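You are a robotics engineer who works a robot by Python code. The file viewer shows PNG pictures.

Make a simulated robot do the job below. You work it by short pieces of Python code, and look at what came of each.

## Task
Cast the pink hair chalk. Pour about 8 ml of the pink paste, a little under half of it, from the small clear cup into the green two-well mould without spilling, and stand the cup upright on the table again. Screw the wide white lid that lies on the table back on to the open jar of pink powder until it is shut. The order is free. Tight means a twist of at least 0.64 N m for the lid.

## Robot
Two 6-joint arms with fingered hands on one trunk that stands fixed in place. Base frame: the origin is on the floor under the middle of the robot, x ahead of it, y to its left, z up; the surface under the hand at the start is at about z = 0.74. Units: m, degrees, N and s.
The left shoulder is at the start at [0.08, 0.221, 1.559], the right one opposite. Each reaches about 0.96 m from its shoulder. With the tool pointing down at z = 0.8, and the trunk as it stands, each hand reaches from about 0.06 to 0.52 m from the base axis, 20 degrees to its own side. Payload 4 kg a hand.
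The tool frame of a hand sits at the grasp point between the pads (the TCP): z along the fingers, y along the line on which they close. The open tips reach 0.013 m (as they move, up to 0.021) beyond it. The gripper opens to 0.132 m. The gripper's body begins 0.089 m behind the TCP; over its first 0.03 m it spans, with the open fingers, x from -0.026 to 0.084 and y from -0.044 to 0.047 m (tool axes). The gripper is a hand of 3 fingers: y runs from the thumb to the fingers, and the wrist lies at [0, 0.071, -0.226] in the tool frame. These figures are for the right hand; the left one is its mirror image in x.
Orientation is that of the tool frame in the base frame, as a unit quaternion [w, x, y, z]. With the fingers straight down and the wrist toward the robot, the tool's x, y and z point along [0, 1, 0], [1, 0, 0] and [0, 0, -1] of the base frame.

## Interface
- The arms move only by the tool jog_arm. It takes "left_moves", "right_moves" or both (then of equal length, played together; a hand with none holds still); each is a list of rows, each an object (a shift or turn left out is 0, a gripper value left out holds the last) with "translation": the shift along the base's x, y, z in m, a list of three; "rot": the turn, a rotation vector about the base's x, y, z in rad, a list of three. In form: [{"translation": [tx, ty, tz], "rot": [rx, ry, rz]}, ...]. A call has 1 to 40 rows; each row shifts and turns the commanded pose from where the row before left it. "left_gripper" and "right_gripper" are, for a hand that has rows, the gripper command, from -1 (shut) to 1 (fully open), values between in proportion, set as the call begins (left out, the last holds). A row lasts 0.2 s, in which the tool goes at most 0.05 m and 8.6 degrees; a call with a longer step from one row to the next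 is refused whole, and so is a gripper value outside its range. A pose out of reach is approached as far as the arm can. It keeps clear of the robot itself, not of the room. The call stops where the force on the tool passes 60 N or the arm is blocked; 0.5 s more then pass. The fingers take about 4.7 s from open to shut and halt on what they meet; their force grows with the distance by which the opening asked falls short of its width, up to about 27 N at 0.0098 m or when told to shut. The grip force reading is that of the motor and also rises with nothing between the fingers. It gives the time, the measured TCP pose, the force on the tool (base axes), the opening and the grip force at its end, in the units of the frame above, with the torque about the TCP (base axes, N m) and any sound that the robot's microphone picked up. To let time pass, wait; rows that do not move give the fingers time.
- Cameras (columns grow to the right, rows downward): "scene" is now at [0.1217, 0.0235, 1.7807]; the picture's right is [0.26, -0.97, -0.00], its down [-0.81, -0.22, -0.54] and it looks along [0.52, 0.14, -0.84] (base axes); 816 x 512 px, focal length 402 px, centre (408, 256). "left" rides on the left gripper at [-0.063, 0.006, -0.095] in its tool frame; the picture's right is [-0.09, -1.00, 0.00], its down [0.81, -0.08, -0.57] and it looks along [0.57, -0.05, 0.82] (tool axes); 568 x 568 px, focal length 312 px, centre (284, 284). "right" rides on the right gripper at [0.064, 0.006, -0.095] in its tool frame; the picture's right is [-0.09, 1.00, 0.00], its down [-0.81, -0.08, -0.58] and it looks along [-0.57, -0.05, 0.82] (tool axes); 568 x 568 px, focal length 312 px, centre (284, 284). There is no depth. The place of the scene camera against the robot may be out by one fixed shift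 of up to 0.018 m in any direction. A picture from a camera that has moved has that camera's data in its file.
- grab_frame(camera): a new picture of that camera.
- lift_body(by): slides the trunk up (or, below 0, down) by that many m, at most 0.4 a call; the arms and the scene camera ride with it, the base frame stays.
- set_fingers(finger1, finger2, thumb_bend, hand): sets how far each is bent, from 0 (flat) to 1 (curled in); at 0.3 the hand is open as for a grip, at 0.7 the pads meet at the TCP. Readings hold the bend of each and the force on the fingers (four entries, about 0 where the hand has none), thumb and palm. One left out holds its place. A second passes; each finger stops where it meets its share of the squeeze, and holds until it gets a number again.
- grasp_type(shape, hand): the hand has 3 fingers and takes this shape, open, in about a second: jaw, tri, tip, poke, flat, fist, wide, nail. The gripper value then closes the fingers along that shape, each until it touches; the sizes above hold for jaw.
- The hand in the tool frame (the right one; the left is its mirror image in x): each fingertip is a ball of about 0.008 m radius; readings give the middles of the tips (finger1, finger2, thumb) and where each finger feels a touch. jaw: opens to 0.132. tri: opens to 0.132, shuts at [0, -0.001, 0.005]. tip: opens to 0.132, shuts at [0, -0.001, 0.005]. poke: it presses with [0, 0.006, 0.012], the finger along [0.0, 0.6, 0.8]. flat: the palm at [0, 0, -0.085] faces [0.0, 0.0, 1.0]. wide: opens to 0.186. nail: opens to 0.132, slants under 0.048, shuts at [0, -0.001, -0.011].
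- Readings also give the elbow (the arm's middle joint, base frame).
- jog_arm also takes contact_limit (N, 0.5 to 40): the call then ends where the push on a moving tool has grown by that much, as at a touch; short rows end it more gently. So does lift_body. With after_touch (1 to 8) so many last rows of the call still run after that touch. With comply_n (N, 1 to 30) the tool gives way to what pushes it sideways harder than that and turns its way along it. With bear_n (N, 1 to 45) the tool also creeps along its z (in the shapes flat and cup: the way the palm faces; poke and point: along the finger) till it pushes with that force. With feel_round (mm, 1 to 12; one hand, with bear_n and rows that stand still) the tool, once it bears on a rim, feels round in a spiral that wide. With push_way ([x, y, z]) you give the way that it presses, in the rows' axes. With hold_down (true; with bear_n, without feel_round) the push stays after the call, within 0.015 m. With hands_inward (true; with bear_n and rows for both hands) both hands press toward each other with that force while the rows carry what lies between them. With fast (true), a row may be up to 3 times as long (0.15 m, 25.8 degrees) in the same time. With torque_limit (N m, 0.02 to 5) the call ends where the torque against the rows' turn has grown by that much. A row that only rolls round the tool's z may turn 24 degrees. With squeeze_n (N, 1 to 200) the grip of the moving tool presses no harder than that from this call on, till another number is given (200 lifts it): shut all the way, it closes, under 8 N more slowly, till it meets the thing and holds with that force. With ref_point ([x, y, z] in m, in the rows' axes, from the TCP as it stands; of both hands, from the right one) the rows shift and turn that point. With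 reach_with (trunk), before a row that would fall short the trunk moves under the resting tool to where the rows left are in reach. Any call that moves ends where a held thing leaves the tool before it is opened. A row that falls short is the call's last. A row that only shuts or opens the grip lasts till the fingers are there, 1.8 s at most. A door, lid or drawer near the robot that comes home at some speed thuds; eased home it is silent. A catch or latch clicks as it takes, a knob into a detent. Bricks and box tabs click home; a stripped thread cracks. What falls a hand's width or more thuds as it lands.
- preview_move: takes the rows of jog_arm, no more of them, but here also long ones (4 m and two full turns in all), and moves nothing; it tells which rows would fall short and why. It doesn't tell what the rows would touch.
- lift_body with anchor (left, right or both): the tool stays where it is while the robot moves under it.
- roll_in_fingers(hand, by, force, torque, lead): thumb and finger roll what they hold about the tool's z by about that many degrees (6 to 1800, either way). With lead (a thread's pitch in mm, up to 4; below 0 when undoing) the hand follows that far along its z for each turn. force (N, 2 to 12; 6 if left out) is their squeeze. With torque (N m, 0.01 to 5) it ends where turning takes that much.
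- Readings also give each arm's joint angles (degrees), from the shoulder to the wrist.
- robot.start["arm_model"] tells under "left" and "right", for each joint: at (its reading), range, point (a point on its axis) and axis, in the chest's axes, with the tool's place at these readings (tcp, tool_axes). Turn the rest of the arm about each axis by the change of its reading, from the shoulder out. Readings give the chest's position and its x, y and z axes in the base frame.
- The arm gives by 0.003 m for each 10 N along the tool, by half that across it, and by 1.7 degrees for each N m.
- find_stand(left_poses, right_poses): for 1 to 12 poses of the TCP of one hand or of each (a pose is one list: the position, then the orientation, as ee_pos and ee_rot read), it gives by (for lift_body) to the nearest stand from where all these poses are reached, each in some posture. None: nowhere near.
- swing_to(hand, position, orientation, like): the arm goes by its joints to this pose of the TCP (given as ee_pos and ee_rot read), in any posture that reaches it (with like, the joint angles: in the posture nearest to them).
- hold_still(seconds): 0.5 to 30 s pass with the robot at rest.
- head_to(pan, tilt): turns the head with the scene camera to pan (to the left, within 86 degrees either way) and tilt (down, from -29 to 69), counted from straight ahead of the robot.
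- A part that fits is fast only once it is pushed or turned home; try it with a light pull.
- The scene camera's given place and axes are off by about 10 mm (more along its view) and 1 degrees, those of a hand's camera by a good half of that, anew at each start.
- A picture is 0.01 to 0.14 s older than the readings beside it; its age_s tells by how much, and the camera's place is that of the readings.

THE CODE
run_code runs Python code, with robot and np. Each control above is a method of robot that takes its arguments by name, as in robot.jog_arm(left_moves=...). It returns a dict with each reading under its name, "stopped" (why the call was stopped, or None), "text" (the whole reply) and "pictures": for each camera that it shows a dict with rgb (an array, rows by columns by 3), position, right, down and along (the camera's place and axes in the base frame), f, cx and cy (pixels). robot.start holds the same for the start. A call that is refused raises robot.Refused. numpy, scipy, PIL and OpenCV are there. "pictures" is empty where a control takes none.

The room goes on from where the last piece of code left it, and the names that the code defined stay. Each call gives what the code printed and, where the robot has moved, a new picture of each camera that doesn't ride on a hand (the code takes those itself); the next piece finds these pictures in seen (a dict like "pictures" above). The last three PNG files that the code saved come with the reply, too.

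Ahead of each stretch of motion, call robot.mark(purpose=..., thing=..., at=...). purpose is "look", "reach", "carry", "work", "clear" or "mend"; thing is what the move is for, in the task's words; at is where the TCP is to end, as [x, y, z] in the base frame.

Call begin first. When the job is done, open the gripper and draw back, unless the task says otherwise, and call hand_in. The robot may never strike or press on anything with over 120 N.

Request:
begin()

```text
The code runs in /workdir/runs/start0.
t: 0.0
left_ee_pos: [0.5992, 0.3691, 0.955]
left_ee_rot: [0.0, 0.707, 0.707, 0.0]
left_ft_force: [-0.8, 0.2, 0.0]
left_torque: [0.01, 0.03, 0.01]
left_grip_width: 0.1319
left_grasp_force: 0.0
left_shape: jaw
left_bend: [0.3, 0.3, 0.3]
left_finger forces: [0.0, 0.0, 0.0, 0.0, 0.1, 0.0]
left_fingertips: [[-0.012, 0.0742, 0.0053], [0.0118, 0.0735, 0.005], [0.0002, -0.0744, 0.0045]]
left_joint angles: [14.2, 43.4, 0.0, 31.1, -9.8, -113.1, -14.9]
left_elbow: [0.3573, 0.2918, 1.3136]
right_ee_pos: [0.6594, -0.1783, 1.0188]
right_ee_rot: [-0.001, 0.707, 0.707, 0.0]
right_ft_force: [-0.1, -0.4, -0.3]
right_torque: [0.0, -0.03, 0.03]
right_grip_width: 0.132
right_grasp_force: 0.2
right_shape: jaw
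right_bend: [0.3, 0.3, 0.3]
right_finger forces: [0.0, 0.0, 0.1, 0.0, 0.1, 0.0]
right_fingertips: [[0.0124, 0.0734, 0.0047], [-0.0119, 0.0742, 0.005], [0.0, -0.0747, 0.0035]]
right_joint angles: [-3.8, 53.4, 0.0, 22.7, 2.7, -115.9, 4.1]
right_elbow: [0.4017, -0.2012, 1.3636]
trunk travel left (down, up): [-0.812, 0.028]
chest position: [0.0053, -0.0003, 1.5587]
chest axes: [[1.0, -0.0002, -0.0039], [0.0002, 1.0, -0.0006], [0.0039, 0.0006, 1.0]]
head pan, tilt: [14.8, 57.2]
at 0 s; pictures: scene
```

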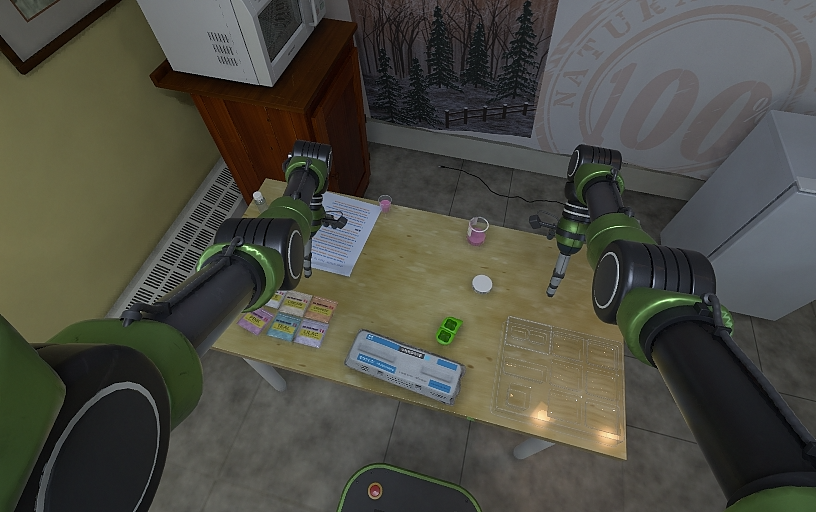

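```python
from PIL import Image
import cv2, json
print(robot.start.keys())
print({k:v for k,v in robot.start.items() if k not in('pictures','text')})
def save(img,name,crop=None,s=1):
    if crop: img=img[crop[1]:crop[3],crop[0]:crop[2]]
    im=Image.fromarray(np.asarray(img).astype(np.uint8))
    if s!=1: im=im.resize((int(im.width*s),int(im.height*s)),Image.BICUBIC)
    im.save(name)
P={}
for c in ['scene','left','right']:
    r=robot.grab_frame(camera=c); P[c]=r['pictures'][c]
    print(c,{k:v for k,v in P[c].items() if k!='rgb'})
save(P['scene']['rgb'],'s.png',(340,170,560,370),5)
save(P['left']['rgb'],'l.png',None,1.6)
save(P['right']['rgb'],'r.png',None,1.6)
```

```text
dict_keys(['stopped', 'text', 't', 'left_ee_pos', 'left_ee_rot', 'left_ft_force', 'left_torque', 'left_grip_width', 'left_grasp_force', 'left_shape', 'left_bend', 'left_finger forces', 'left_fingertips', 'left_joint angles', 'left_elbow', 'right_ee_pos', 'right_ee_rot', 'right_ft_force', 'right_torque', 'right_grip_width', 'right_grasp_force', 'right_shape', 'right_bend', 'right_finger forces', 'right_fingertips', 'right_joint angles', 'right_elbow', 'trunk travel left (down, up)', 'chest position', 'chest axes', 'head pan, tilt', 'pictures', 'arm_model'])
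{'stopped': None, 't': 0.0, 'left_ee_pos': [0.5992, 0.3691, 0.955], 'left_ee_rot': [0.0, 0.707, 0.707, 0.0], 'left_ft_force': [-0.8, 0.2, 0.0], 'left_torque': [0.01, 0.03, 0.01], 'left_grip_width': 0.1319, 'left_grasp_force': 0.0, 'left_shape': 'jaw', 'left_bend': [0.3, 0.3, 0.3], 'left_finger forces': [0.0, 0.0, 0.0, 0.0, 0.1, 0.0], 'left_fingertips': [[-0.012, 0.0742, 0.0053], [0.0118, 0.0735, 0.005], [0.0002, -0.0744, 0.0045]], 'left_joint angles': [14.2, 43.4, 0.0, 31.1, -9.8, -113.1, -14.9], 'left_elbow': [0.3573, 0.2918, 1.3136], 'right_ee_pos': [0.6594, -0.1783, 1.0188], 'right_ee_rot': [-0.001, 0.707, 0.707, 0.0], 'right_ft_force': [-0.1, -0.4, -0.3], 'right_torque': [0.0, -0.03, 0.03], 'right_grip_width': 0.132, 'right_grasp_force': 0.2, 'right_shape': 'jaw', 'right_bend': [0.3, 0.3, 0.3], 'right_finger forces': [0.0, 0.0, 0.1, 0.0, 0.1, 0.0], 'right_fingertips': [[0.0124, 0.0734, 0.0047], [-0.0119, 0.0742, 0.005], [0.0, -0.0747, 0.0035]], 'right_joint angles': [-3.8, 53.4, 0.0, 22.7, 2.7, -115.9, 4.1], 'right_elbow': [0.4017, -0.2012, 1.3636], 'trunk travel left (down, up)': [-0.812, 0.028], 'chest position': [0.0053, -0.0003, 1.5587], 'chest axes': [[1.0, -0.0002, -0.0039], [0.0002, 1.0, -0.0006], [0.0039, 0.0006, 1.0]], 'head pan, tilt': [14.8, 57.2], 'arm_model': {'left': {'at': [14.18, 43.35, 0.0, 31.05, -9.82, -113.1, -14.87], 'range': [[-107.0, 107.0], [-66.0, 124.0], [0.0, 0.0], [2.0, 147.0], [-164.0, 164.0], [-115.0, 115.0], [-172.0, 172.0]], 'point': [[0.0736, 0.2199, 0.1042], [0.074, 0.22, 0.0006], [0.1492, 0.2389, -0.0809], [0.3513, 0.2899, -0.2449], [0.4438, 0.3133, -0.3105], [0.6613, 0.3682, -0.3722], [0.6166, 0.3682, -0.4261]], 'axis': [[-0.0039, -0.0006, 1.0], [0.2449, -0.9695, 0.0004], [0.0, 0.0, 0.0], [0.2449, -0.9695, 0.0004], [-0.9349, -0.236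, 0.265], [0.1975, -0.9665, -0.164], [0.6379, -0.0003, 0.7701]], 'slides': [False, False, False, False, False, False, False], 'tcp': [0.592, 0.3682, -0.5982], 'tool_axes': [[0.0, 1.0, 0.0003], [1.0, 0.0, 0.0063], [0.0063, 0.0003, -1.0]]}, 'right': {'at': [-3.75, 53.39, 0.0, 22.69, 2.68, -115.87, 4.07], 'range': [[-107.0, 107.0], [-66.0, 124.0], [0.0, 0.0], [2.0, 147.0], [-164.0, 164.0], [-115.0, 115.0], [-172.0, 172.0]], 'point': [[0.0736, -0.2217, 0.1039], [0.074, -0.2217, 0.0003], [0.1643, -0.2157, -0.0664], [0.3977, -0.2004, -0.1916], [0.4948, -0.194, -0.2544], [0.7203, -0.1792, -0.3094], [0.6756, -0.1792, -0.3633]], 'axis': [[0.0039, 0.0006, -1.0], [0.0655, -0.9979, -0.0003], [0.0, 0.0, 0.0], [0.0655, -0.9979, -0.0003], [0.9695, 0.0637, -0.2367], [0.0543, -0.9975, -0.0458], [-0.6382, 0.0006, -0.7699]], 'slides': [False, False, False, False, False, False, False], 'tcp': [0.6509, -0.1791, -0.5355], 'tool_axes': [[0.0002, 1.0, 0.0005], [1.0, -0.0003, 0.006], [0.006, 0.0005, -1.0]]}}}
scene {'position': array([0.1217, 0.0235, 1.7807]), 'right': array([ 2.559e-01, -9.667e-01, -5.000e-04]), 'down': array([-0.8145, -0.2154, -0.5387]), 'along': array([ 0.5206,  0.1382, -0.8425]), 'f': 402.3, 'cx': 408.0, 'cy': 256.0, 'age_s': 0.027}
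left {'position': array([0.6051, 0.3063, 1.0493]), 'right': array([-0.9957, -0.0928,  0.0011]), 'down': array([-0.0752,  0.8148,  0.5749]), 'along': array([-0.0542,  0.5723, -0.8182]), 'f': 312.3, 'cx': 284.0, 'cy': 284.0, 'age_s': 0.043}
right {'position': array([ 0.6643, -0.1129,  1.1127]), 'right': array([ 0.9958, -0.0922, -0.002 ]), 'down': array([-0.0743, -0.8142,  0.5759]), 'along': array([-0.0547, -0.5733, -0.8175]), 'f': 312.3, 'cx': 284.0, 'cy': 284.0, 'age_s': 0.026}
at 0 s; pictures: s.png, l.png, r.png
```

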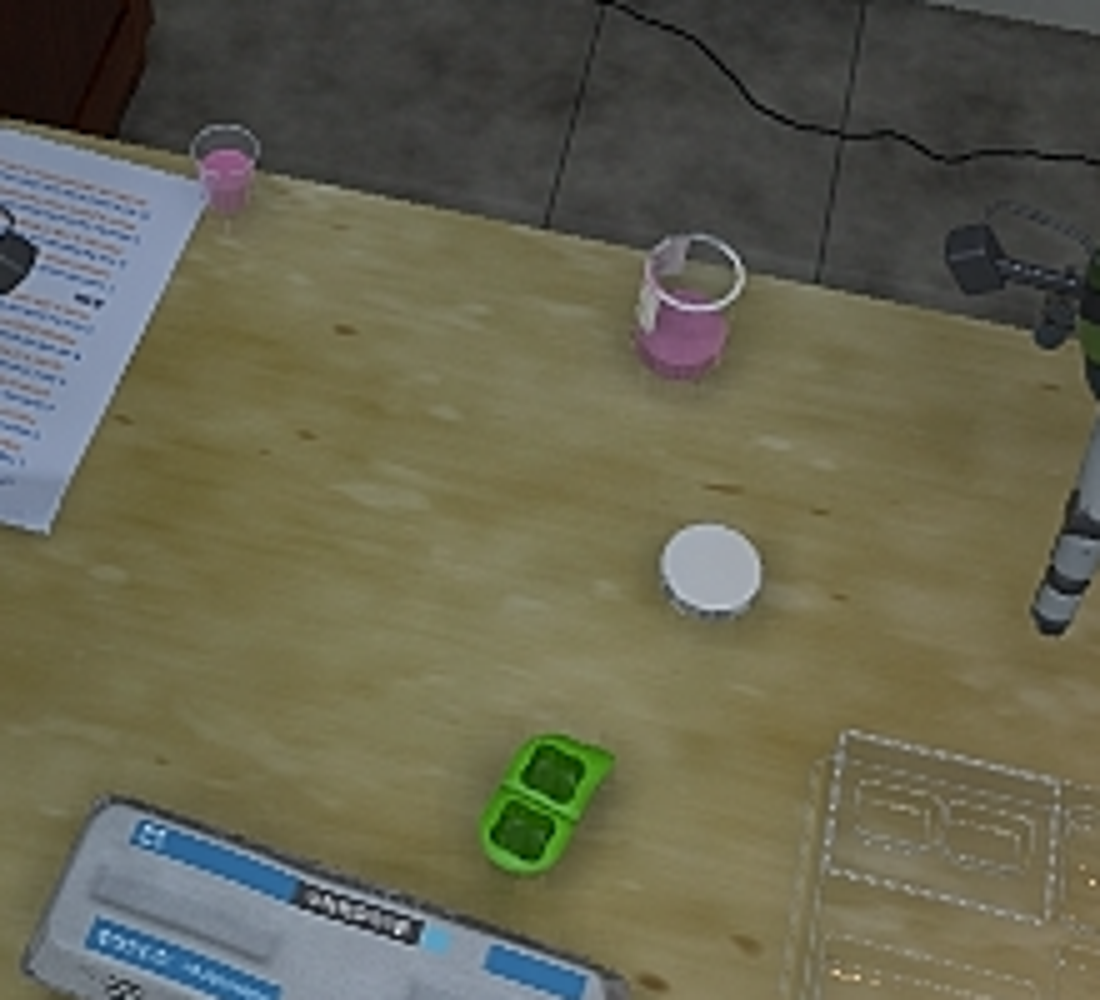

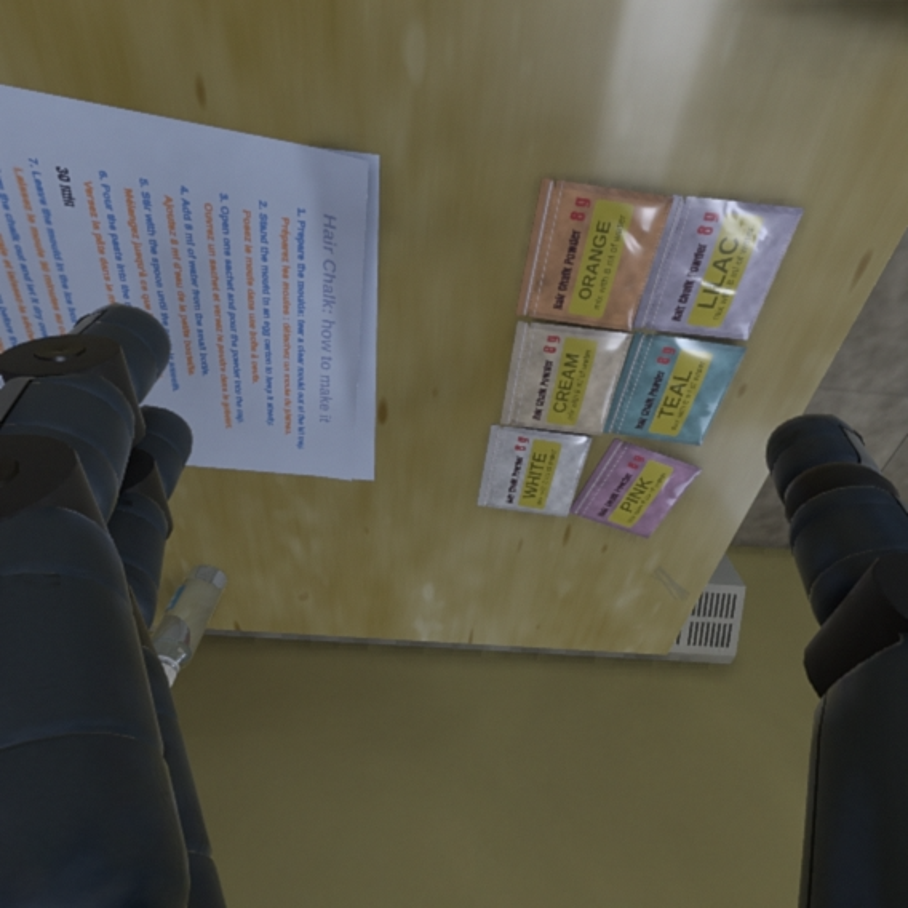

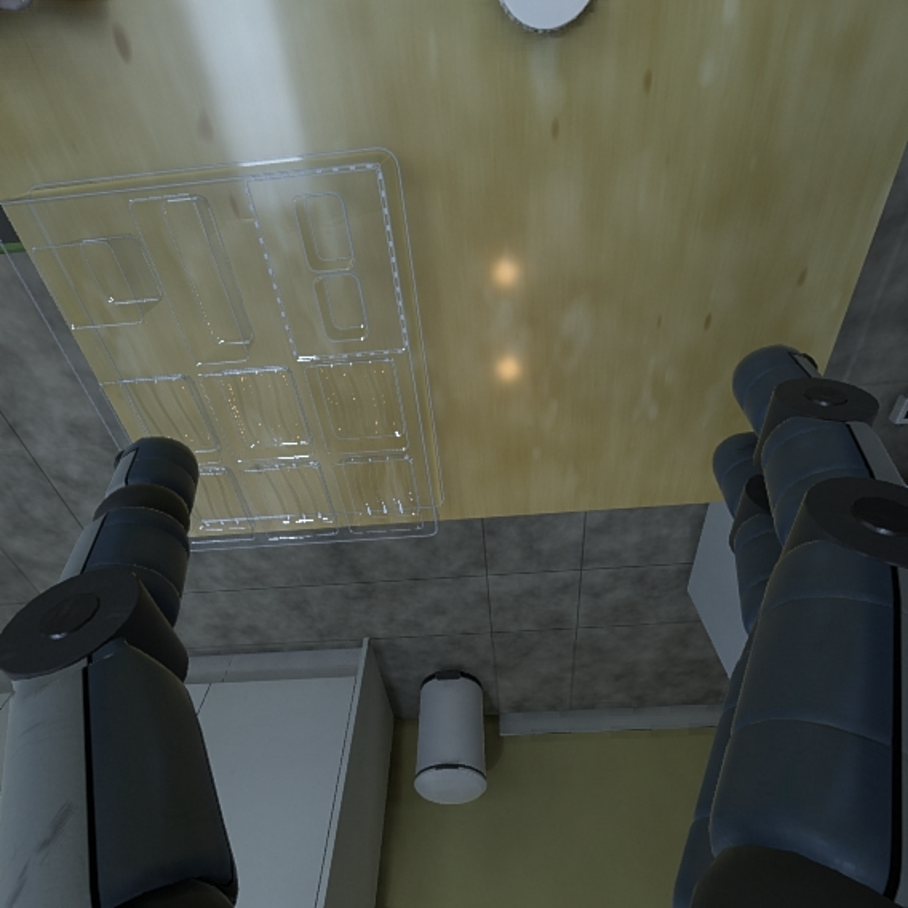

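```python
from scipy.spatial.transform import Rotation as Rot
def ray(p,u,v):
    d=np.array(p['along'])+np.array(p['right'])*(u-p['cx'])/p['f']+np.array(p['down'])*(v-p['cy'])/p['f']
    return np.array(p['position']),d/np.linalg.norm(d)
def onz(p,u,v,z):
    o,d=ray(p,u,v); return o+d*(z-o[2])/d[2]
def proj(p,X):
    X=np.asarray(X)-p['position']; w=X@p['along']
    return np.stack([p['cx']+p['f']*(X@p['right'])/w,p['cy']+p['f']*(X@p['down'])/w],-1)
np.set_printoptions(precision=4,suppress=True,linewidth=150)
S=P['scene']
def sc(x,y): return (340+x/5,170+y/5)
for n,(x,y),z in [('cup base',(228,200),.74),('jar base',(680,350),.74),('lid top',(712,568),.755),('well far',(553,772),.755),('well near',(522,832),.755)]:
    print(n,onz(S,*sc(x,y),z))
for u,v in [(265,179),(213,348),(626,459),(540,236)]: print(onz(S,u,v,.74))
# average several frames
def avg(cam,n=8):
    ps=[robot.grab_frame(camera=cam)['pictures'][cam] for i in range(n)]
    p=dict(ps[-1]); p['rgb']=np.mean([q['rgb'].astype(float) for q in ps],0).round().astype(np.uint8); return p
S=avg('scene',6)
save(S['rgb'],'a.png',(365,185,405,225),22)
save(S['rgb'],'b.png',(455,208,499,252),20)
save(S['rgb'],'c.png',(428,308,472,352),20)
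```

```text
cup base [0.9207 0.3122 0.74  ]
jar base [0.8774 0.0024 0.74  ]
lid top [ 0.7188 -0.0411  0.755 ]
well far [0.571  0.0226 0.755 ]
well near [0.5329 0.0318 0.755 ]
[0.946  0.7599 0.74  ]
[0.3484 0.6245 0.74  ]
[ 0.3535 -0.4381  0.74  ]
[ 0.9445 -0.1911  0.74  ]
at 0 s; pictures: a.png, b.png, c.png
```

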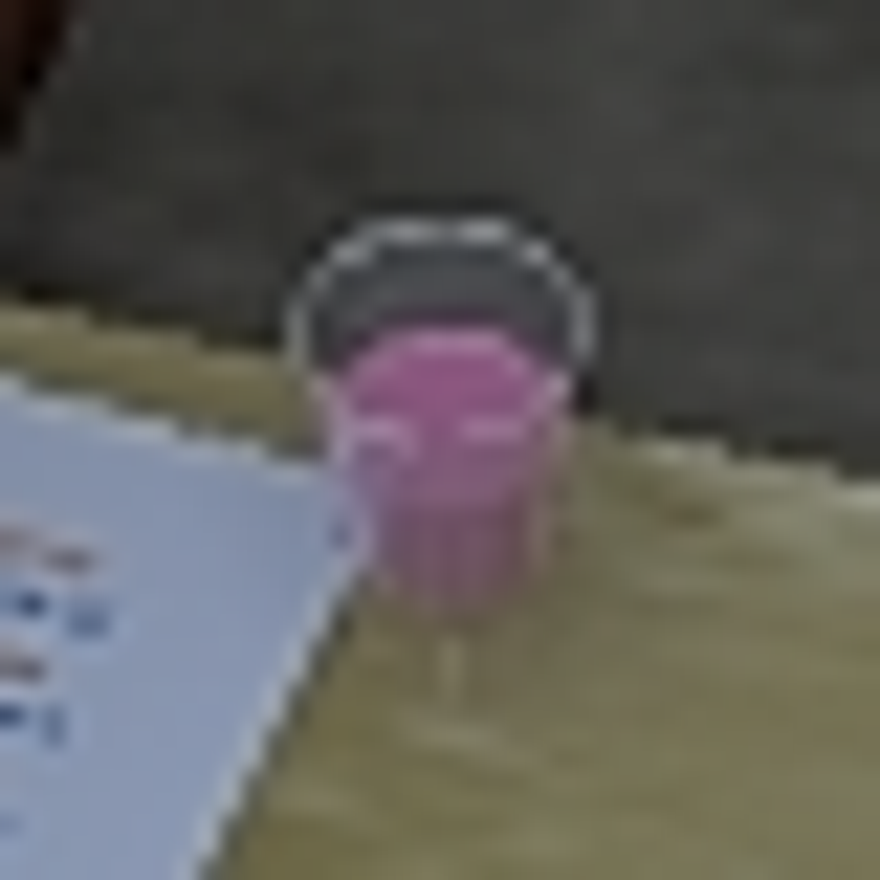

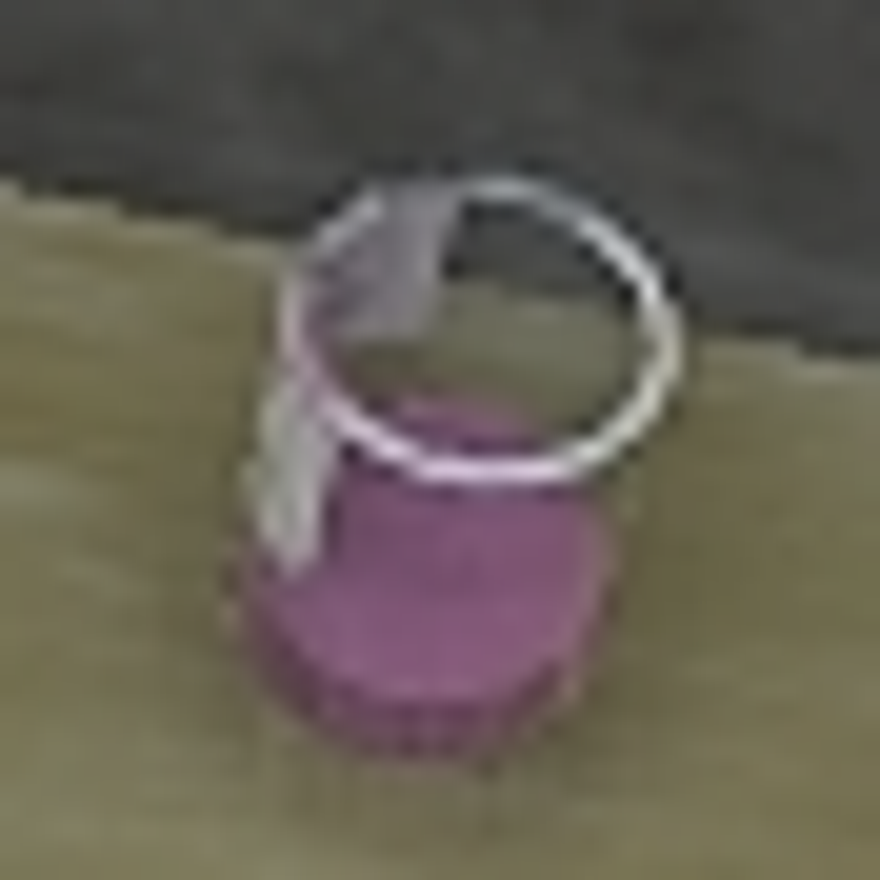

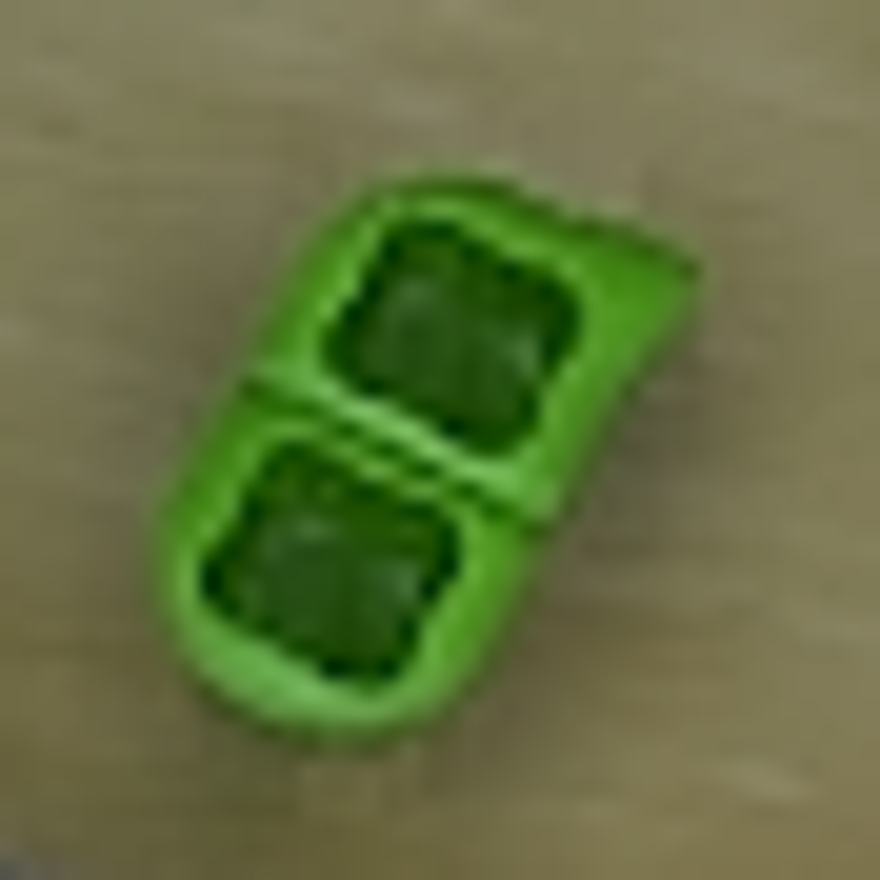

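```python
AM=robot.start['arm_model']
def q2R(q): return Rot.from_quat([q[1],q[2],q[3],q[0]]).as_matrix()
def R2q(R):
    q=Rot.from_matrix(R).as_quat(); return [float(q[3]),float(q[0]),float(q[1]),float(q[2])]
st=robot.start
im=cv2.resize(S['rgb'][130:320,500:660],None,fx=5,fy=5,interpolation=cv2.INTER_CUBIC)
R=q2R(st['right_ee_rot']);p=np.array(st['right_ee_pos'])
for t in [[0,0,0],[.064,.006,-.095],[0,.071,-.226],[0,-.075,.004],[.012,.074,.005],[.084,0,-.089],[.084,0,-.119],[0,0,-.138]]:
    u=proj(S,p+R@np.array(t)); cv2.circle(im,(int((u[0]-500)*5),int((u[1]-130)*5)),4,(255,0,0),-1)
save(im,'a.png')
im=cv2.resize(S['rgb'][130:320,240:400],None,fx=5,fy=5,interpolation=cv2.INTER_CUBIC)
R=q2R(st['left_ee_rot']);p=np.array(st['left_ee_pos'])
for t in [[0,0,0],[-.064,.006,-.095],[0,.071,-.226],[0,-.075,.004],[.012,.074,.005],[-.084,0,-.089],[-.084,0,-.119],[0,0,-.138]]:
    u=proj(S,p+R@np.array(t)); cv2.circle(im,(int((u[0]-240)*5),int((u[1]-130)*5)),4,(255,0,0),-1)
save(im,'b.png')
save(S['rgb'],'c.png',(330,305,480,420),6)
```

```text
at 0 s; pictures: a.png, b.png, c.png
```

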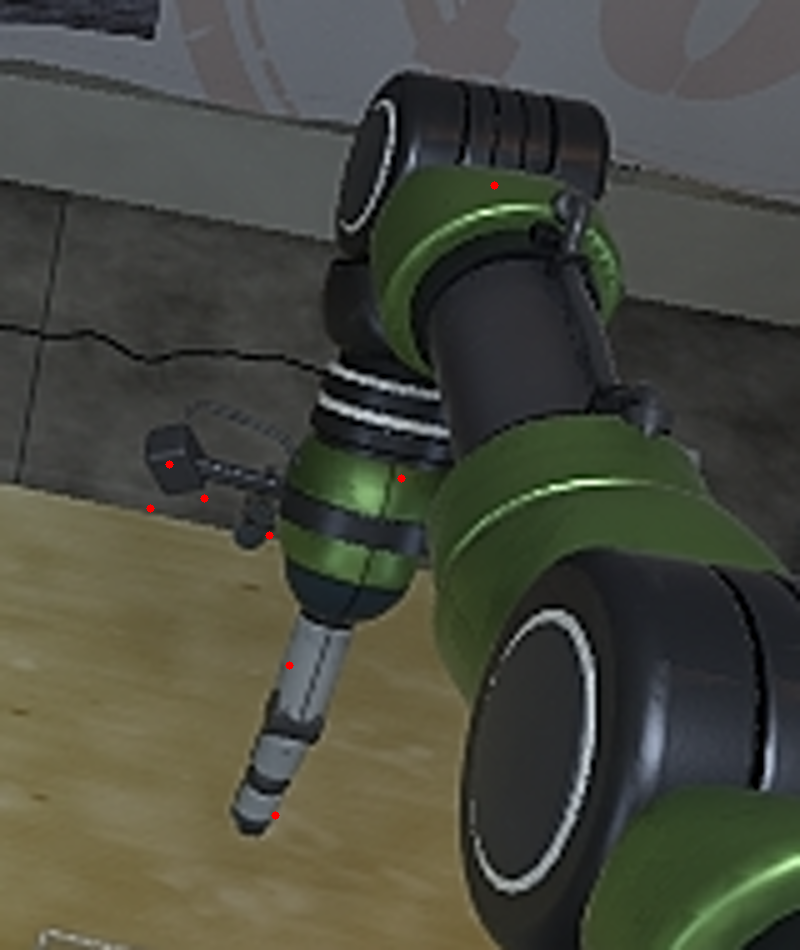

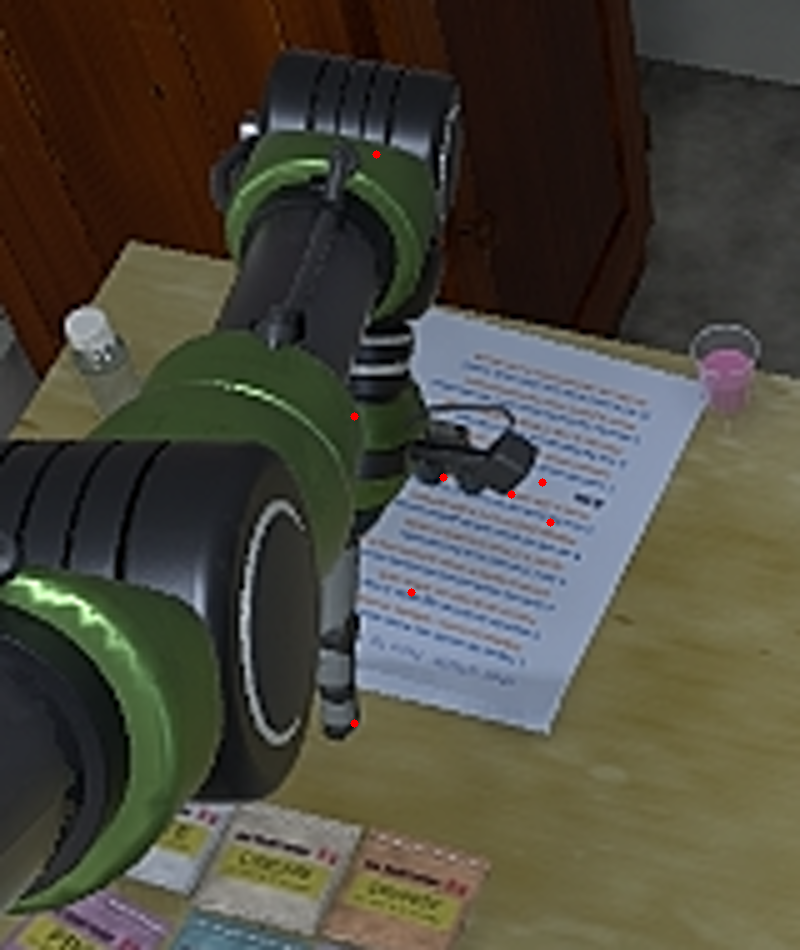

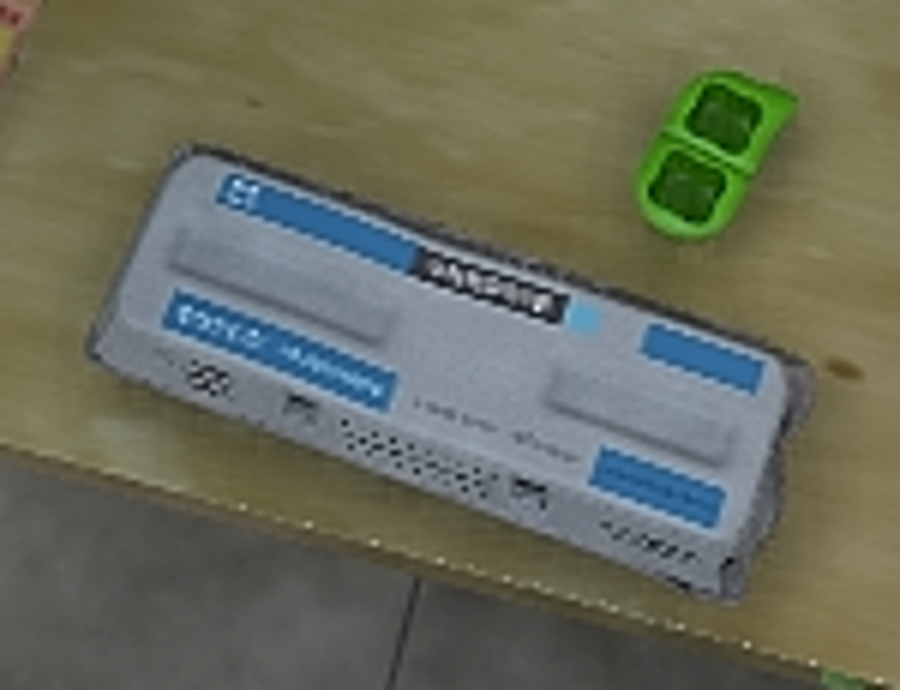

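```python
from scipy.optimize import least_squares
JI=[0,1,3,4,5,6]
def rodr(a,th):
    a=np.asarray(a,float);a=a/np.linalg.norm(a);K=np.array([[0,-a[2],a[1]],[a[2],0,-a[0]],[-a[1],a[0],0]])
    return np.eye(3)+np.sin(th)*K+(1-np.cos(th))*K@K
CH_R=np.array(st['chest axes']).T; CH_P=np.array(st['chest position'])
def fk(h,q,cz=None,pts=False):
    m=AM[h];R=np.eye(3);t=np.zeros(3);PP=[];AX=[]
    for k,j in enumerate(JI):
        p=np.array(m['point'][j]);PP.append(R@p+t);AX.append(R@np.array(m['axis'][j]))
        r=rodr(m['axis'][j],np.radians(q[k]-m['at'][j]))
        t=t+R@(p-r@p);R=R@r
    c=CH_P.copy()
    if cz is not None:c[2]=cz
    pos=c+CH_R@(R@np.array(m['tcp'])+t);Rt=CH_R@R@np.array(m['tool_axes']).T
    if pts: return pos,Rt,[c+CH_R@p for p in PP],[CH_R@a for a in AX]
    return pos,Rt
LIM=np.array([AM['left']['range'][j] for j in JI])
def ik(h,pos,R,cz,q0,it=40):
    q=np.array(q0,float)
    for i in range(it):
        p,Rt,PP,AX=fk(h,q,cz,True)
        e=np.r_[pos-p,0.3*Rot.from_matrix(R@Rt.T).as_rotvec()]
        if np.linalg.norm(e)<2e-4:break
        J=np.array([np.r_[np.cross(a,p-o),0.3*a] for a,o in zip(AX,PP)]).T
        dq=np.degrees(np.linalg.solve(J.T@J+1e-4*np.eye(6),J.T@e))
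        dq*=min(1,25/np.abs(dq).max())
        q=np.clip(q+dq,LIM[:,0],LIM[:,1])
    return q,np.linalg.norm(e)
SEEDS=[[0,30,60,a,b,c] for a,b,c in [(0,-80,0),(70,-60,-70),(-70,-60,70),(70,-60,70),(-70,-60,-70),(0,40,90),(0,40,-90),(100,50,0),(-100,50,0),(0,-50,140),(0,-50,-140)]]
def ikall(h,pos,R,cz):
    out=[]
    for s in SEEDS:
        q,e=ik(h,np.array(pos),R,cz,s)
        if e<1e-3 and not any(np.abs(q-o).max()<5 for o in out): out.append(q)
    return [np.round(o).astype(int).tolist() for o in out]
Rz=lambda d:rodr([0,0,1],np.radians(d)); Ry=lambda d:rodr([0,1,0],np.radians(d)); Rx=lambda d:rodr([1,0,0],np.radians(d))
RD=np.array([[0,1,0],[1,0,0],[0,0,-1.]]).T
def down(yaw): return Rz(yaw)@RD
def sideL(yaw,pitch): return Rz(yaw)@Ry(pitch)@np.array([[0,0,-1],[0,1,0],[1,0,0.]]).T
def sideR(yaw,pitch): return Rz(yaw)@Ry(pitch)@np.array([[0,0,1],[0,-1,0],[1,0,0.]]).T
for cz in [1.35,1.25,1.15,1.05]:
    print('cz',cz)
    for pos in [(0.715,-0.05,0.755),(0.70,-0.03,0.81),(0.877,-0.01,0.81)]:
        print(' ',pos,{y:ikall('right',pos,down(y),cz) for y in [-30,-60,-90,-120,-150,-170]})
```

```text
cz 1.35
  (0.715, -0.05, 0.755) {-30: [], -60: [], -90: [], -120: [[-10, 45, 29, 38, -52, 112], [-10, 45, 29, -142, 52, -68]], -150: [[-13, 38, 42, 16, -42, 155], [-13, 38, 42, -164, 42, -25]], -170: [[-16, 37, 43, -6, -41, -171]]}
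  (0.7, -0.03, 0.81) {-30: [], -60: [], -90: [[-11, 47, 35, 40, -77, 93], [-11, 47, 35, -140, 77, -87]], -120: [[-13, 37, 52, 32, -64, 125], [-13, 37, 52, -148, 64, -55]], -150: [[-16, 33, 59, 11, -54, 162]], -170: [[-18, 33, 60, -6, -53, -170]]}
  (0.877, -0.01, 0.81) {-30: [], -60: [], -90: [], -120: [], -150: [], -170: []}
cz 1.25
  (0.715, -0.05, 0.755) {-30: [], -60: [], -90: [[-9, 48, 41, 40, -83, 96], [-9, 48, 41, -140, 83, -84]], -120: [[-10, 39, 57, 31, -70, 127], [-10, 39, 57, -149, 70, -53]], -150: [[-13, 35, 64, 12, -61, 161]], -170: []}
  (0.7, -0.03, 0.81) {-30: [], -60: [[-11, 54, 38, 39, -104, 77], [-11, 54, 38, -141, 104, -103]], -90: [[-11, 44, 56, 39, -91, 105], [-11, 44, 56, -141, 91, -75]], -120: [[-13, 38, 68, 29, -78, 134], [-13, 38, 68, -151, 78, -46]], -150: [[-16, 35, 74, 10, -70, 165]], -170: [[-18, 34, 74, -6, -69, -172]]}
  (0.877, -0.01, 0.81) {-30: [], -60: [], -90: [], -120: [], -150: [], -170: []}
cz 1.15
  (0.715, -0.05, 0.755) {-30: [], -60: [[-9, 57, 39, 39, -108, 78], [-9, 57, 39, -141, 108, -102]], -90: [[-9, 48, 57, 40, -96, 107], [-9, 48, 57, -140, 96, -73]], -120: [[-10, 42, 69, 30, -83, 134], [-10, 42, 69, -150, 83, -46]], -150: [[-13, 38, 75, 11, -75, 164]], -170: []}
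  (0.7, -0.03, 0.81) {-30: [], -60: [[-11, 56, 52, 42, -115, 87]], -90: [[-11, 48, 66, 40, -102, 114], [-11, 48, 66, -140, 102, -66]], -120: [[-13, 43, 76, 28, -90, 140], [-13, 43, 76, -152, 90, -40]], -150: [[-16, 40, 82, 9, -83, 168]], -170: []}
  (0.877, -0.01, 0.81) {-30: [], -60: [], -90: [], -120: [], -150: [], -170: []}
cz 1.05
  (0.715, -0.05, 0.755) {-30: [], -60: [], -90: [[-9, 53, 64, 41, -105, 115], [-9, 53, 64, -139, 105, -65]], -120: [[-10, 48, 75, 29, -94, 140], [-10, 48, 75, -151, 94, -40]], -150: [[-13, 45, 81, 11, -87, 167]], -170: []}
  (0.7, -0.03, 0.81) {-30: [], -60: [], -90: [[-11, 56, 70, 42, -110, 121], [-11, 56, 70, -138, 110, -59]], -120: [[-13, 51, 80, 29, -100, 145], [-13, 51, 80, -151, 100, -35]], -150: [[-16, 48, 85, 9, -94, 170]], -170: []}
  (0.877, -0.01, 0.81) {-30: [], -60: [], -90: [], -120: [], -150: [], -170: []}
at 0 s; pictures: none, as the robot has not moved
```

```python
for n,(x,y) in dict(a=(185,145),b=(815,365),c=(740,605),d=(85,355)).items(): print('carton',n,onz(S,330+x/6+4,305+y/6,.79))
for u,v in [(507,316),(625,342),(492,411)]: print('tray',onz(S,u+4,v,.755))
for x,y in [(700,265),(420,170),(155,560),(340,745),(455,335),(330,560)]: print('mould',onz(S,428+x/20+4,308+y/20,.76))
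print('lid edge R',onz(P['right'],545/1.6,30/1.6,.755),onz(P['right'],500/1.6,0,.755),onz(P['right'],591/1.6,0,.755))
BOX={'table':([.35,-.46,0],[.96,.77,.74]),'carton':([.35,-.04,.74],[.50,.29,.815]),'tray':([.35,-.47,.74],[.64,-.12,.765]),'mould':([.51,-.02,.74],[.595,.045,.77])}
def dbox(p,b):
    lo,hi=np.array(b[0]),np.array(b[1]);return np.linalg.norm(np.maximum(0,np.maximum(lo-p,p-hi)),axis=-1)
def spheres(h,q,cz):
    p,R,PP,AX=fk(h,q,cz,True);sh,el,wr=PP[1],PP[2],PP[4];o=[]
    for t in np.linspace(0,1,8):o.append((sh+(el-sh)*t,.06,'up'))
    o.append((el,.075,'el'))
    for t in np.linspace(0,1,10):o.append((el+(wr-el)*t,.05,'fa'))
    o.append((wr,.05,'wr'));o.append((p+R@[0,.026,-.172],.04,'fl'));o.append((p+R@[0,0,-.115],.03,'palm'))
    return o
def clear(h,q,cz):
    return min((round(float(dbox(c,b)-r),3),n,k) for c,r,n in spheres(h,q,cz) for k,b in BOX.items())
def show(h,pos,R,cz):
    return [(q,clear(h,q,cz)) for q in ikall(h,pos,R,cz)]
for cz in [1.22,1.18,1.14]:
    for yaw in [10,0,-15,-30]:
        print('jar',cz,yaw,show('left',(0.88,-0.01,0.775),sideL(yaw,12),cz))
for cz in [1.2,1.16]:
    for yaw in [30,15,0]:
        print('cup',cz,yaw,show('left',(0.915,0.30,0.775),sideL(yaw,12),cz))
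for cz in [1.2,1.3]:
    for yaw in [-30,-45,-60,-75]:
        print('work',cz,yaw,show('left',(0.70,-0.05,0.775),sideL(yaw,12),cz))
```

```text
carton a [0.4852 0.2371 0.79  ]
carton b [ 0.4596 -0.0458  0.79  ]
carton c [ 0.3578 -0.034   0.79  ]
carton d [0.3862 0.2483 0.79  ]
tray [ 0.6381 -0.1337  0.755 ]
tray [ 0.6432 -0.4464  0.755 ]
tray [ 0.3783 -0.1291  0.755 ]
mould [ 0.5893 -0.0188  0.76  ]
mould [0.5933 0.0209 0.76  ]
mould [0.5289 0.044  0.76  ]
mould [0.51   0.0149 0.76  ]
mould [0.5707 0.0115 0.76  ]
mould [0.5348 0.0214 0.76  ]
lid edge R [ 0.716  -0.0851  0.755 ] [ 0.692  -0.0706  0.755 ] [ 0.7403 -0.0751  0.755 ]
jar 1.22 10 []
jar 1.22 0 [([-15, 51, 12, 122, -30, -33], (0.032, 'palm', 'table')), ([-15, 51, 12, -58, 30, 147], (0.032, 'palm', 'table'))]
jar 1.22 -15 []
jar 1.22 -30 []
jar 1.18 10 [([-19, 41, 38, 97, -11, -1], (0.001, 'fa', 'carton'))]
jar 1.18 0 [([-15, 40, 40, 90, -25, 4], (0.002, 'fa', 'carton'))]
jar 1.18 -15 [([-10, 45, 31, 91, -45, -3], (0.024, 'fa', 'carton'))]
jar 1.18 -30 []
jar 1.14 10 [([-19, 39, 49, 57, -14, 40], (-0.019, 'fa', 'carton')), ([-19, 39, 49, -123, 14, -140], (-0.019, 'fa', 'carton'))]
jar 1.14 0 [([-15, 38, 51, 72, -26, 24], (-0.019, 'el', 'carton')), ([-15, 38, 51, -108, 26, -156], (-0.019, 'el', 'carton'))]
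jar 1.14 -15 [([-10, 41, 45, 81, -46, 11], (-0.01, 'fa', 'carton')), ([-10, 41, 45, -99, 46, -169], (-0.01, 'fa', 'carton'))]
jar 1.14 -30 [([-5, 58, 12, 89, -64, -10], (0.027, 'palm', 'table')), ([-5, 58, 12, -91, 64, 170], (0.027, 'palm', 'table'))]
cup 1.2 30 [([3, 47, 23, 127, -17, -33], (0.026, 'palm', 'table')), ([3, 47, 23, -53, 17, 148], (0.026, 'palm', 'table'))]
cup 1.2 15 [([9, 48, 21, 104, -35, -15], (0.026, 'palm', 'table')), ([9, 48, 22, -76, 35, 165], (0.033, 'palm', 'table'))]
cup 1.2 0 []
cup 1.16 30 [([3, 41, 42, 81, -14, 15], (0.002, 'fa', 'carton')), ([3, 41, 42, -99, 14, -165], (0.002, 'fa', 'carton'))]
cup 1.16 15 [([9, 42, 41, 85, -34, 8], (0.007, 'fa', 'carton')), ([9, 42, 41, -95, 34, -172], (0.007, 'fa', 'carton'))]
cup 1.16 0 [([14, 51, 23, 90, -53, -6], (0.029, 'palm', 'table'))]
work 1.2 -30 [([-12, 15, 77, 78, -60, 16], (-0.037, 'fa', 'carton')), ([-12, 15, 77, -102, 60, -164], (-0.037, 'fa', 'carton'))]
work 1.2 -45 [([-7, 22, 66, 81, -79, 8], (-0.032, 'fa', 'carton')), ([-7, 22, 66, -99, 78, -172], (-0.032, 'fa', 'carton'))]
work 1.2 -60 [([-4, 34, 48, 80, -95, -2], (-0.002, 'fa', 'carton'))]
work 1.2 -75 []
work 1.3 -30 [([-12, 19, 54, 90, -58, -7], (-0.027, 'fa', 'carton'))]
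work 1.3 -45 [([-7, 30, 36, 86, -76, -15], (0.002, 'fa', 'carton')), ([-7, 30, 36, -94, 76, 165], (0.002, 'fa', 'carton'))]
work 1.3 -60 []
work 1.3 -75 []
at 0 s; pictures: none, as the robot has not moved
```

```python
BOX['carton']=([.355,-.05,.74],[.487,.25,.812])
def yawrange(h,pos,cz):
    sg=-1 if h=='right' else 1
    q,e=ik(h,np.array(pos),down(sg*140),cz,[-10,35,50,20,-50,140])
    if e>1e-3:return None
    out=[]
    for d in (-5,5):
        y=140;qq=q.copy()
        while abs(y)<200:
            q2,e=ik(h,np.array(pos),down(sg*(y+d)),cz,qq)
            if e>1e-3 or q2[2]<12:break
            y+=d;qq=q2
        out.append(sg*y)
    return out
for spot in [(0.70,-0.05),(0.68,-0.06),(0.66,0.1)]:
  for cz in [1.25,1.3,1.35,1.4]:
    print('R turns',spot,cz,yawrange('right',spot+(0.81,),cz))
    for yaw in [-15,-30,-45]:
        s=show('left',spot+(0.775,),sideL(yaw,12),cz)
        if s: print('     L',yaw,s[0])
for spot in [(0.70,0.02),(0.68,0.08),(0.66,0.14)]:
  for cz in [1.2,1.25,1.3,1.35]:
    print('L turns',spot,cz,yawrange('left',spot+(0.81,),cz))
    for yaw in [30,45,60]:
        s=show('right',spot+(0.775,),sideR(yaw,12),cz)
        if s: print('     R',yaw,s[0])
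for cz in [1.22,1.2,1.18]:
    for yaw in [-10,0,10]: print(cz,yaw,show('right',(0.88,-0.01,0.775),sideR(yaw,12),cz)[:1])
    print(yawrange('left',(0.72,-0.055,0.755),cz))
```

```text
R turns (0.7, -0.05) 1.25 [-40, -155]
     L -15 ([-19, 12, 73, 82, -37, 11], (-0.031, 'fa', 'carton'))
     L -30 ([-12, 16, 67, 83, -58, 5], (-0.024, 'fa', 'carton'))
     L -45 ([-7, 24, 54, 83, -77, -2], (-0.011, 'fa', 'carton'))
R turns (0.7, -0.05) 1.3 [-55, -155]
     L -15 ([-19, 14, 61, 95, -37, -5], (-0.032, 'fa', 'carton'))
     L -30 ([-12, 19, 54, 90, -58, -7], (-0.017, 'fa', 'carton'))
     L -45 ([-7, 30, 36, 86, -76, -15], (0.007, 'palm', 'mould'))
R turns (0.7, -0.05) 1.35 [-75, -155]
     L -15 ([-19, 19, 44, 110, -39, -24], (-0.035, 'fa', 'carton'))
     L -30 ([-12, 27, 32, 99, -59, -24], (-0.003, 'fa', 'carton'))
R turns (0.7, -0.05) 1.4 [-95, -155]
R turns (0.68, -0.06) 1.25 [-50, -155]
     L -15 ([-21, 9, 77, 80, -35, 13], (-0.038, 'fa', 'carton'))
     L -30 ([-14, 13, 71, 83, -57, 7], (-0.034, 'fa', 'carton'))
     L -45 ([-8, 21, 60, 83, -76, 1], (-0.015, 'fa', 'carton'))
R turns (0.68, -0.06) 1.3 [-35, -155]
     L -15 ([-21, 11, 65, 94, -34, -3], (-0.042, 'fa', 'carton'))
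     L -30 ([-14, 16, 59, 89, -56, -5], (-0.023, 'fa', 'carton'))
     L -45 ([-8, 25, 45, 86, -75, -11], (0.0, 'fa', 'carton'))
R turns (0.68, -0.06) 1.35 [-55, -155]
     L -15 ([-21, 16, 49, 109, -37, -22], (-0.041, 'fa', 'carton'))
     L -30 ([-14, 22, 40, 98, -57, -20], (-0.017, 'fa', 'carton'))
R turns (0.68, -0.06) 1.4 [-80, -155]
R turns (0.66, 0.1) 1.25 [-45, -140]
     L -15 ([1, 1, 86, 81, -56, 11], (-0.042, 'fa', 'carton'))
     L -30 ([7, 8, 78, 82, -77, 6], (-0.026, 'fa', 'carton'))
     L -45 ([10, 17, 65, 80, -95, -1], (-0.003, 'fa', 'carton'))
R turns (0.66, 0.1) 1.3 [-60, -140]
     L -15 ([1, 3, 75, 87, -56, 0], (-0.043, 'fa', 'carton'))
     L -30 ([7, 10, 66, 84, -76, -4], (-0.024, 'fa', 'carton'))
     L -45 ([10, 21, 51, 79, -93, -11], (0.009, 'fa', 'carton'))
R turns (0.66, 0.1) 1.35 [-80, -145]
     L -15 ([1, 7, 62, 94, -56, -12], (-0.037, 'fa', 'carton'))
     L -30 ([7, 15, 51, 87, -75, -15], (-0.018, 'fa', 'carton'))
     L -45 ([10, 30, 27, 79, -90, -26], (0.025, 'fa', 'carton'))
R turns (0.66, 0.1) 1.4 [-100, -145]
     L -15 ([1, 13, 43, 102, -57, -27], (-0.041, 'fa', 'carton'))
     L -30 ([7, 27, 20, 92, -75, -34], (-0.02, 'fa', 'carton'))
L turns (0.7, 0.02) 1.2 [40, 150]
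     R 30 ([-9, 14, 79, 78, -63, 15], (0.006, 'palm', 'mould'))
     R 45 ([-4, 22, 67, 81, -82, 8], (0.007, 'fl', 'tray'))
     R 60 ([-2, 34, 48, 80, -98, -2], (0.01, 'fl', 'tray'))
L turns (0.7, 0.02) 1.25 [45, 155]
     R 30 ([-9, 15, 68, 83, -61, 5], (-0.001, 'palm', 'mould'))
     R 45 ([-4, 24, 55, 82, -80, -2], (0.004, 'fl', 'tray'))
     R 60 ([-2, 40, 28, 78, -95, -16], (0.008, 'fl', 'tray'))
L turns (0.7, 0.02) 1.3 [60, 155]
     R 30 ([-9, 18, 55, 89, -61, -6], (-0.001, 'palm', 'mould'))
     R 45 ([-4, 29, 37, 85, -79, -14], (0.001, 'fl', 'tray'))
L turns (0.7, 0.02) 1.35 [80, 155]
     R 30 ([-9, 25, 35, 96, -61, -22], (0.003, 'palm', 'mould'))
L turns (0.68, 0.08) 1.2 [65, 155]
     R 30 ([-16, 13, 80, 77, -55, 18], (0.001, 'palm', 'mould'))
     R 45 ([-11, 20, 70, 80, -75, 10], (-0.0, 'palm', 'mould'))
     R 60 ([-8, 30, 54, 81, -92, 2], (0.006, 'fa', 'tray'))
L turns (0.68, 0.08) 1.25 [55, 155]
     R 30 ([-16, 14, 70, 83, -54, 7], (-0.001, 'palm', 'mould'))
     R 45 ([-11, 21, 59, 83, -73, 1], (-0.007, 'palm', 'mould'))
     R 60 ([-8, 34, 38, 80, -90, -10], (0.004, 'fa', 'tray'))
L turns (0.68, 0.08) 1.3 [30, 160]
     R 30 ([-16, 17, 57, 90, -53, -5], (-0.002, 'palm', 'mould'))
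     R 45 ([-11, 26, 43, 87, -72, -11], (-0.0, 'palm', 'mould'))
L turns (0.68, 0.08) 1.35 [55, 160]
     R 30 ([-16, 23, 38, 100, -54, -21], (-0.003, 'palm', 'mould'))
L turns (0.66, 0.14) 1.2 [80, 160]
     R 30 ([-24, 13, 80, 75, -48, 20], (-0.036, 'fa', 'carton'))
     R 45 ([-18, 19, 72, 80, -68, 12], (-0.004, 'fa', 'carton'))
     R 60 ([-14, 28, 57, 81, -86, 4], (-0.003, 'palm', 'mould'))
L turns (0.66, 0.14) 1.25 [70, 160]
     R 30 ([-24, 14, 70, 83, -46, 8], (-0.032, 'fa', 'carton'))
     R 45 ([-18, 21, 60, 84, -66, 2], (-0.001, 'fa', 'carton'))
     R 60 ([-14, 32, 42, 82, -84, -7], (0.0, 'fl', 'mould'))
L turns (0.66, 0.14) 1.3 [55, 165]
     R 30 ([-24, 17, 57, 93, -46, -6], (-0.031, 'fa', 'carton'))
     R 45 ([-18, 25, 45, 89, -66, -10], (0.003, 'fl', 'mould'))
L turns (0.66, 0.14) 1.35 [20, 165]
     R 30 ([-24, 24, 37, 105, -48, -24], (-0.027, 'fa', 'carton'))
1.22 -10 [([-18, 47, 21, 135, -19, -41], (0.034, 'fa', 'mould'))]
1.22 0 [([-14, 45, 24, 111, -29, -21], (0.025, 'fa', 'tray'))]
1.22 10 []
[85, 150]
1.2 -10 [([-18, 42, 34, 112, -14, -17], (0.029, 'fa', 'mould'))]
1.2 0 [([-14, 41, 35, 97, -27, -5], (0.024, 'fa', 'tray'))]
1.2 10 [([-10, 44, 29, 96, -40, -7], (0.015, 'fa', 'tray'))]
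[80, 150]
1.18 -10 [([-18, 39, 41, 89, -13, 6], (0.011, 'fa', 'carton'))]
1.18 0 [([-14, 39, 42, 87, -27, 6], (0.023, 'fa', 'tray'))]
1.18 10 [([-10, 41, 38, 89, -40, 2], (0.014, 'fa', 'tray'))]
[75, 150]
at 0 s; pictures: none, as the robot has not moved
```

```python
import itertools,time
t0=time.time();res=[]
for hold,turn,spots,yaws,sf in [('left','right',list(itertools.product([.69,.72,.75],[-.14,-.09,-.04,.02])),[-35,-45,-55,-65],sideL),('right','left',list(itertools.product([.69,.72,.75],[0,.05,.1,.15])),[30,40,50,60],sideR)]:
    for sp in spots:
        for cz in [1.2,1.24,1.28]:
            yr=yawrange(turn,sp+(0.81,),cz)
            if not yr: continue
            for yaw in yaws:
                q,e=ik(hold,np.array(sp+(0.772,)),sf(yaw,12),cz,[-7,25,50,85,-70,0])
                if e>1e-3 or q[2]<15: continue
                res.append((clear(hold,q,cz),hold,sp,cz,yaw,yr,q.round().tolist()))
for r in sorted([r for r in res if abs(r[5][0]-r[5][1])>=85],key=lambda r:-r[0][0])[:25]:print(r)
print(time.time()-t0)
save(P['right']['rgb'],'a.png',(0,70,300,360),3.4)
save(S['rgb'],'b.png',(480,300,640,460),6)
```

```text
((0.026, 'palm', 'table'), 'left', (0.69, -0.04), 1.24, -65, [-25, -155], [-3.0, 44.0, 21.0, 76.0, -97.0, -19.0])
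((0.026, 'palm', 'table'), 'left', (0.69, 0.02), 1.24, -65, [-45, -150], [3.0, 44.0, 21.0, 74.0, -103.0, -20.0])
((0.026, 'palm', 'table'), 'left', (0.72, -0.04), 1.24, -55, [-55, -155], [-4.0, 39.0, 31.0, 81.0, -89.0, -12.0])
((0.026, 'palm', 'table'), 'left', (0.75, -0.09), 1.2, -55, [-70, -160], [-8.0, 47.0, 23.0, 82.0, -84.0, -12.0])
((0.026, 'fl', 'mould'), 'left', (0.75, -0.09), 1.24, -45, [-75, -160], [-10.0, 39.0, 30.0, 86.0, -73.0, -11.0])
((0.026, 'fa', 'tray'), 'right', (0.72, 0.15), 1.2, 60, [65, 165], [-14.0, 48.0, 22.0, 83.0, -84.0, -12.0])
((0.026, 'palm', 'table'), 'right', (0.75, 0.15), 1.2, 50, [65, 165], [-15.0, 44.0, 28.0, 85.0, -74.0, -8.0])
((0.025, 'fa', 'carton'), 'left', (0.69, 0.02), 1.28, -55, [-55, -150], [2.0, 35.0, 30.0, 78.0, -93.0, -18.0])
((0.025, 'fl', 'mould'), 'left', (0.72, -0.09), 1.24, -55, [-50, -160], [-9.0, 42.0, 26.0, 83.0, -84.0, -14.0])
((0.02, 'fa', 'carton'), 'left', (0.69, -0.14), 1.2, -65, [-75, -160], [-13.0, 41.0, 34.0, 80.0, -91.0, -7.0])
((0.019, 'fa', 'carton'), 'left', (0.72, -0.04), 1.28, -45, [-70, -155], [-6.0, 33.0, 34.0, 85.0, -77.0, -14.0])
((0.014, 'fa', 'mould'), 'right', (0.75, 0.15), 1.24, 40, [75, 165], [-18.0, 40.0, 30.0, 91.0, -61.0, -11.0])
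((0.013, 'fa', 'carton'), 'left', (0.69, -0.09), 1.2, -65, [-65, -160], [-8.0, 38.0, 40.0, 79.0, -96.0, -5.0])
((0.013, 'fl', 'mould'), 'right', (0.72, 0.15), 1.2, 50, [65, 165], [-16.0, 35.0, 46.0, 83.0, -74.0, 1.0])
((0.013, 'fl', 'mould'), 'right', (0.72, 0.15), 1.24, 50, [45, 165], [-16.0, 40.0, 30.0, 87.0, -73.0, -11.0])
((0.012, 'fa', 'tray'), 'right', (0.72, 0.1), 1.2, 60, [50, 160], [-9.0, 42.0, 32.0, 81.0, -89.0, -8.0])
((0.011, 'palm', 'mould'), 'left', (0.69, -0.04), 1.28, -55, [-40, -155], [-4.0, 36.0, 30.0, 81.0, -88.0, -17.0])
((0.011, 'fa', 'carton'), 'left', (0.72, -0.14), 1.2, -55, [-60, -165], [-14.0, 38.0, 39.0, 83.0, -80.0, -3.0])
((0.01, 'fa', 'carton'), 'left', (0.69, 0.02), 1.2, -65, [-30, -150], [3.0, 37.0, 42.0, 77.0, -106.0, -7.0])
((0.01, 'fl', 'mould'), 'right', (0.69, 0.15), 1.2, 60, [75, 165], [-15.0, 36.0, 44.0, 82.0, -85.0, -2.0])
((0.01, 'fl', 'mould'), 'right', (0.69, 0.15), 1.24, 60, [65, 165], [-15.0, 42.0, 24.0, 83.0, -83.0, -15.0])
((0.009, 'fa', 'carton'), 'left', (0.69, -0.04), 1.2, -65, [-55, -155], [-3.0, 37.0, 42.0, 78.0, -101.0, -5.0])
((0.009, 'fa', 'tray'), 'right', (0.75, 0.1), 1.2, 40, [65, 160], [-13.0, 31.0, 52.0, 83.0, -67.0, 4.0])
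((0.009, 'fa', 'tray'), 'right', (0.75, 0.1), 1.2, 50, [65, 160], [-10.0, 40.0, 37.0, 83.0, -78.0, -4.0])
((0.009, 'fa', 'tray'), 'right', (0.75, 0.1), 1.24, 40, [75, 160], [-13.0, 35.0, 39.0, 87.0, -66.0, -6.0])
5.323024749755859
at 0 s; pictures: a.png, b.png
```

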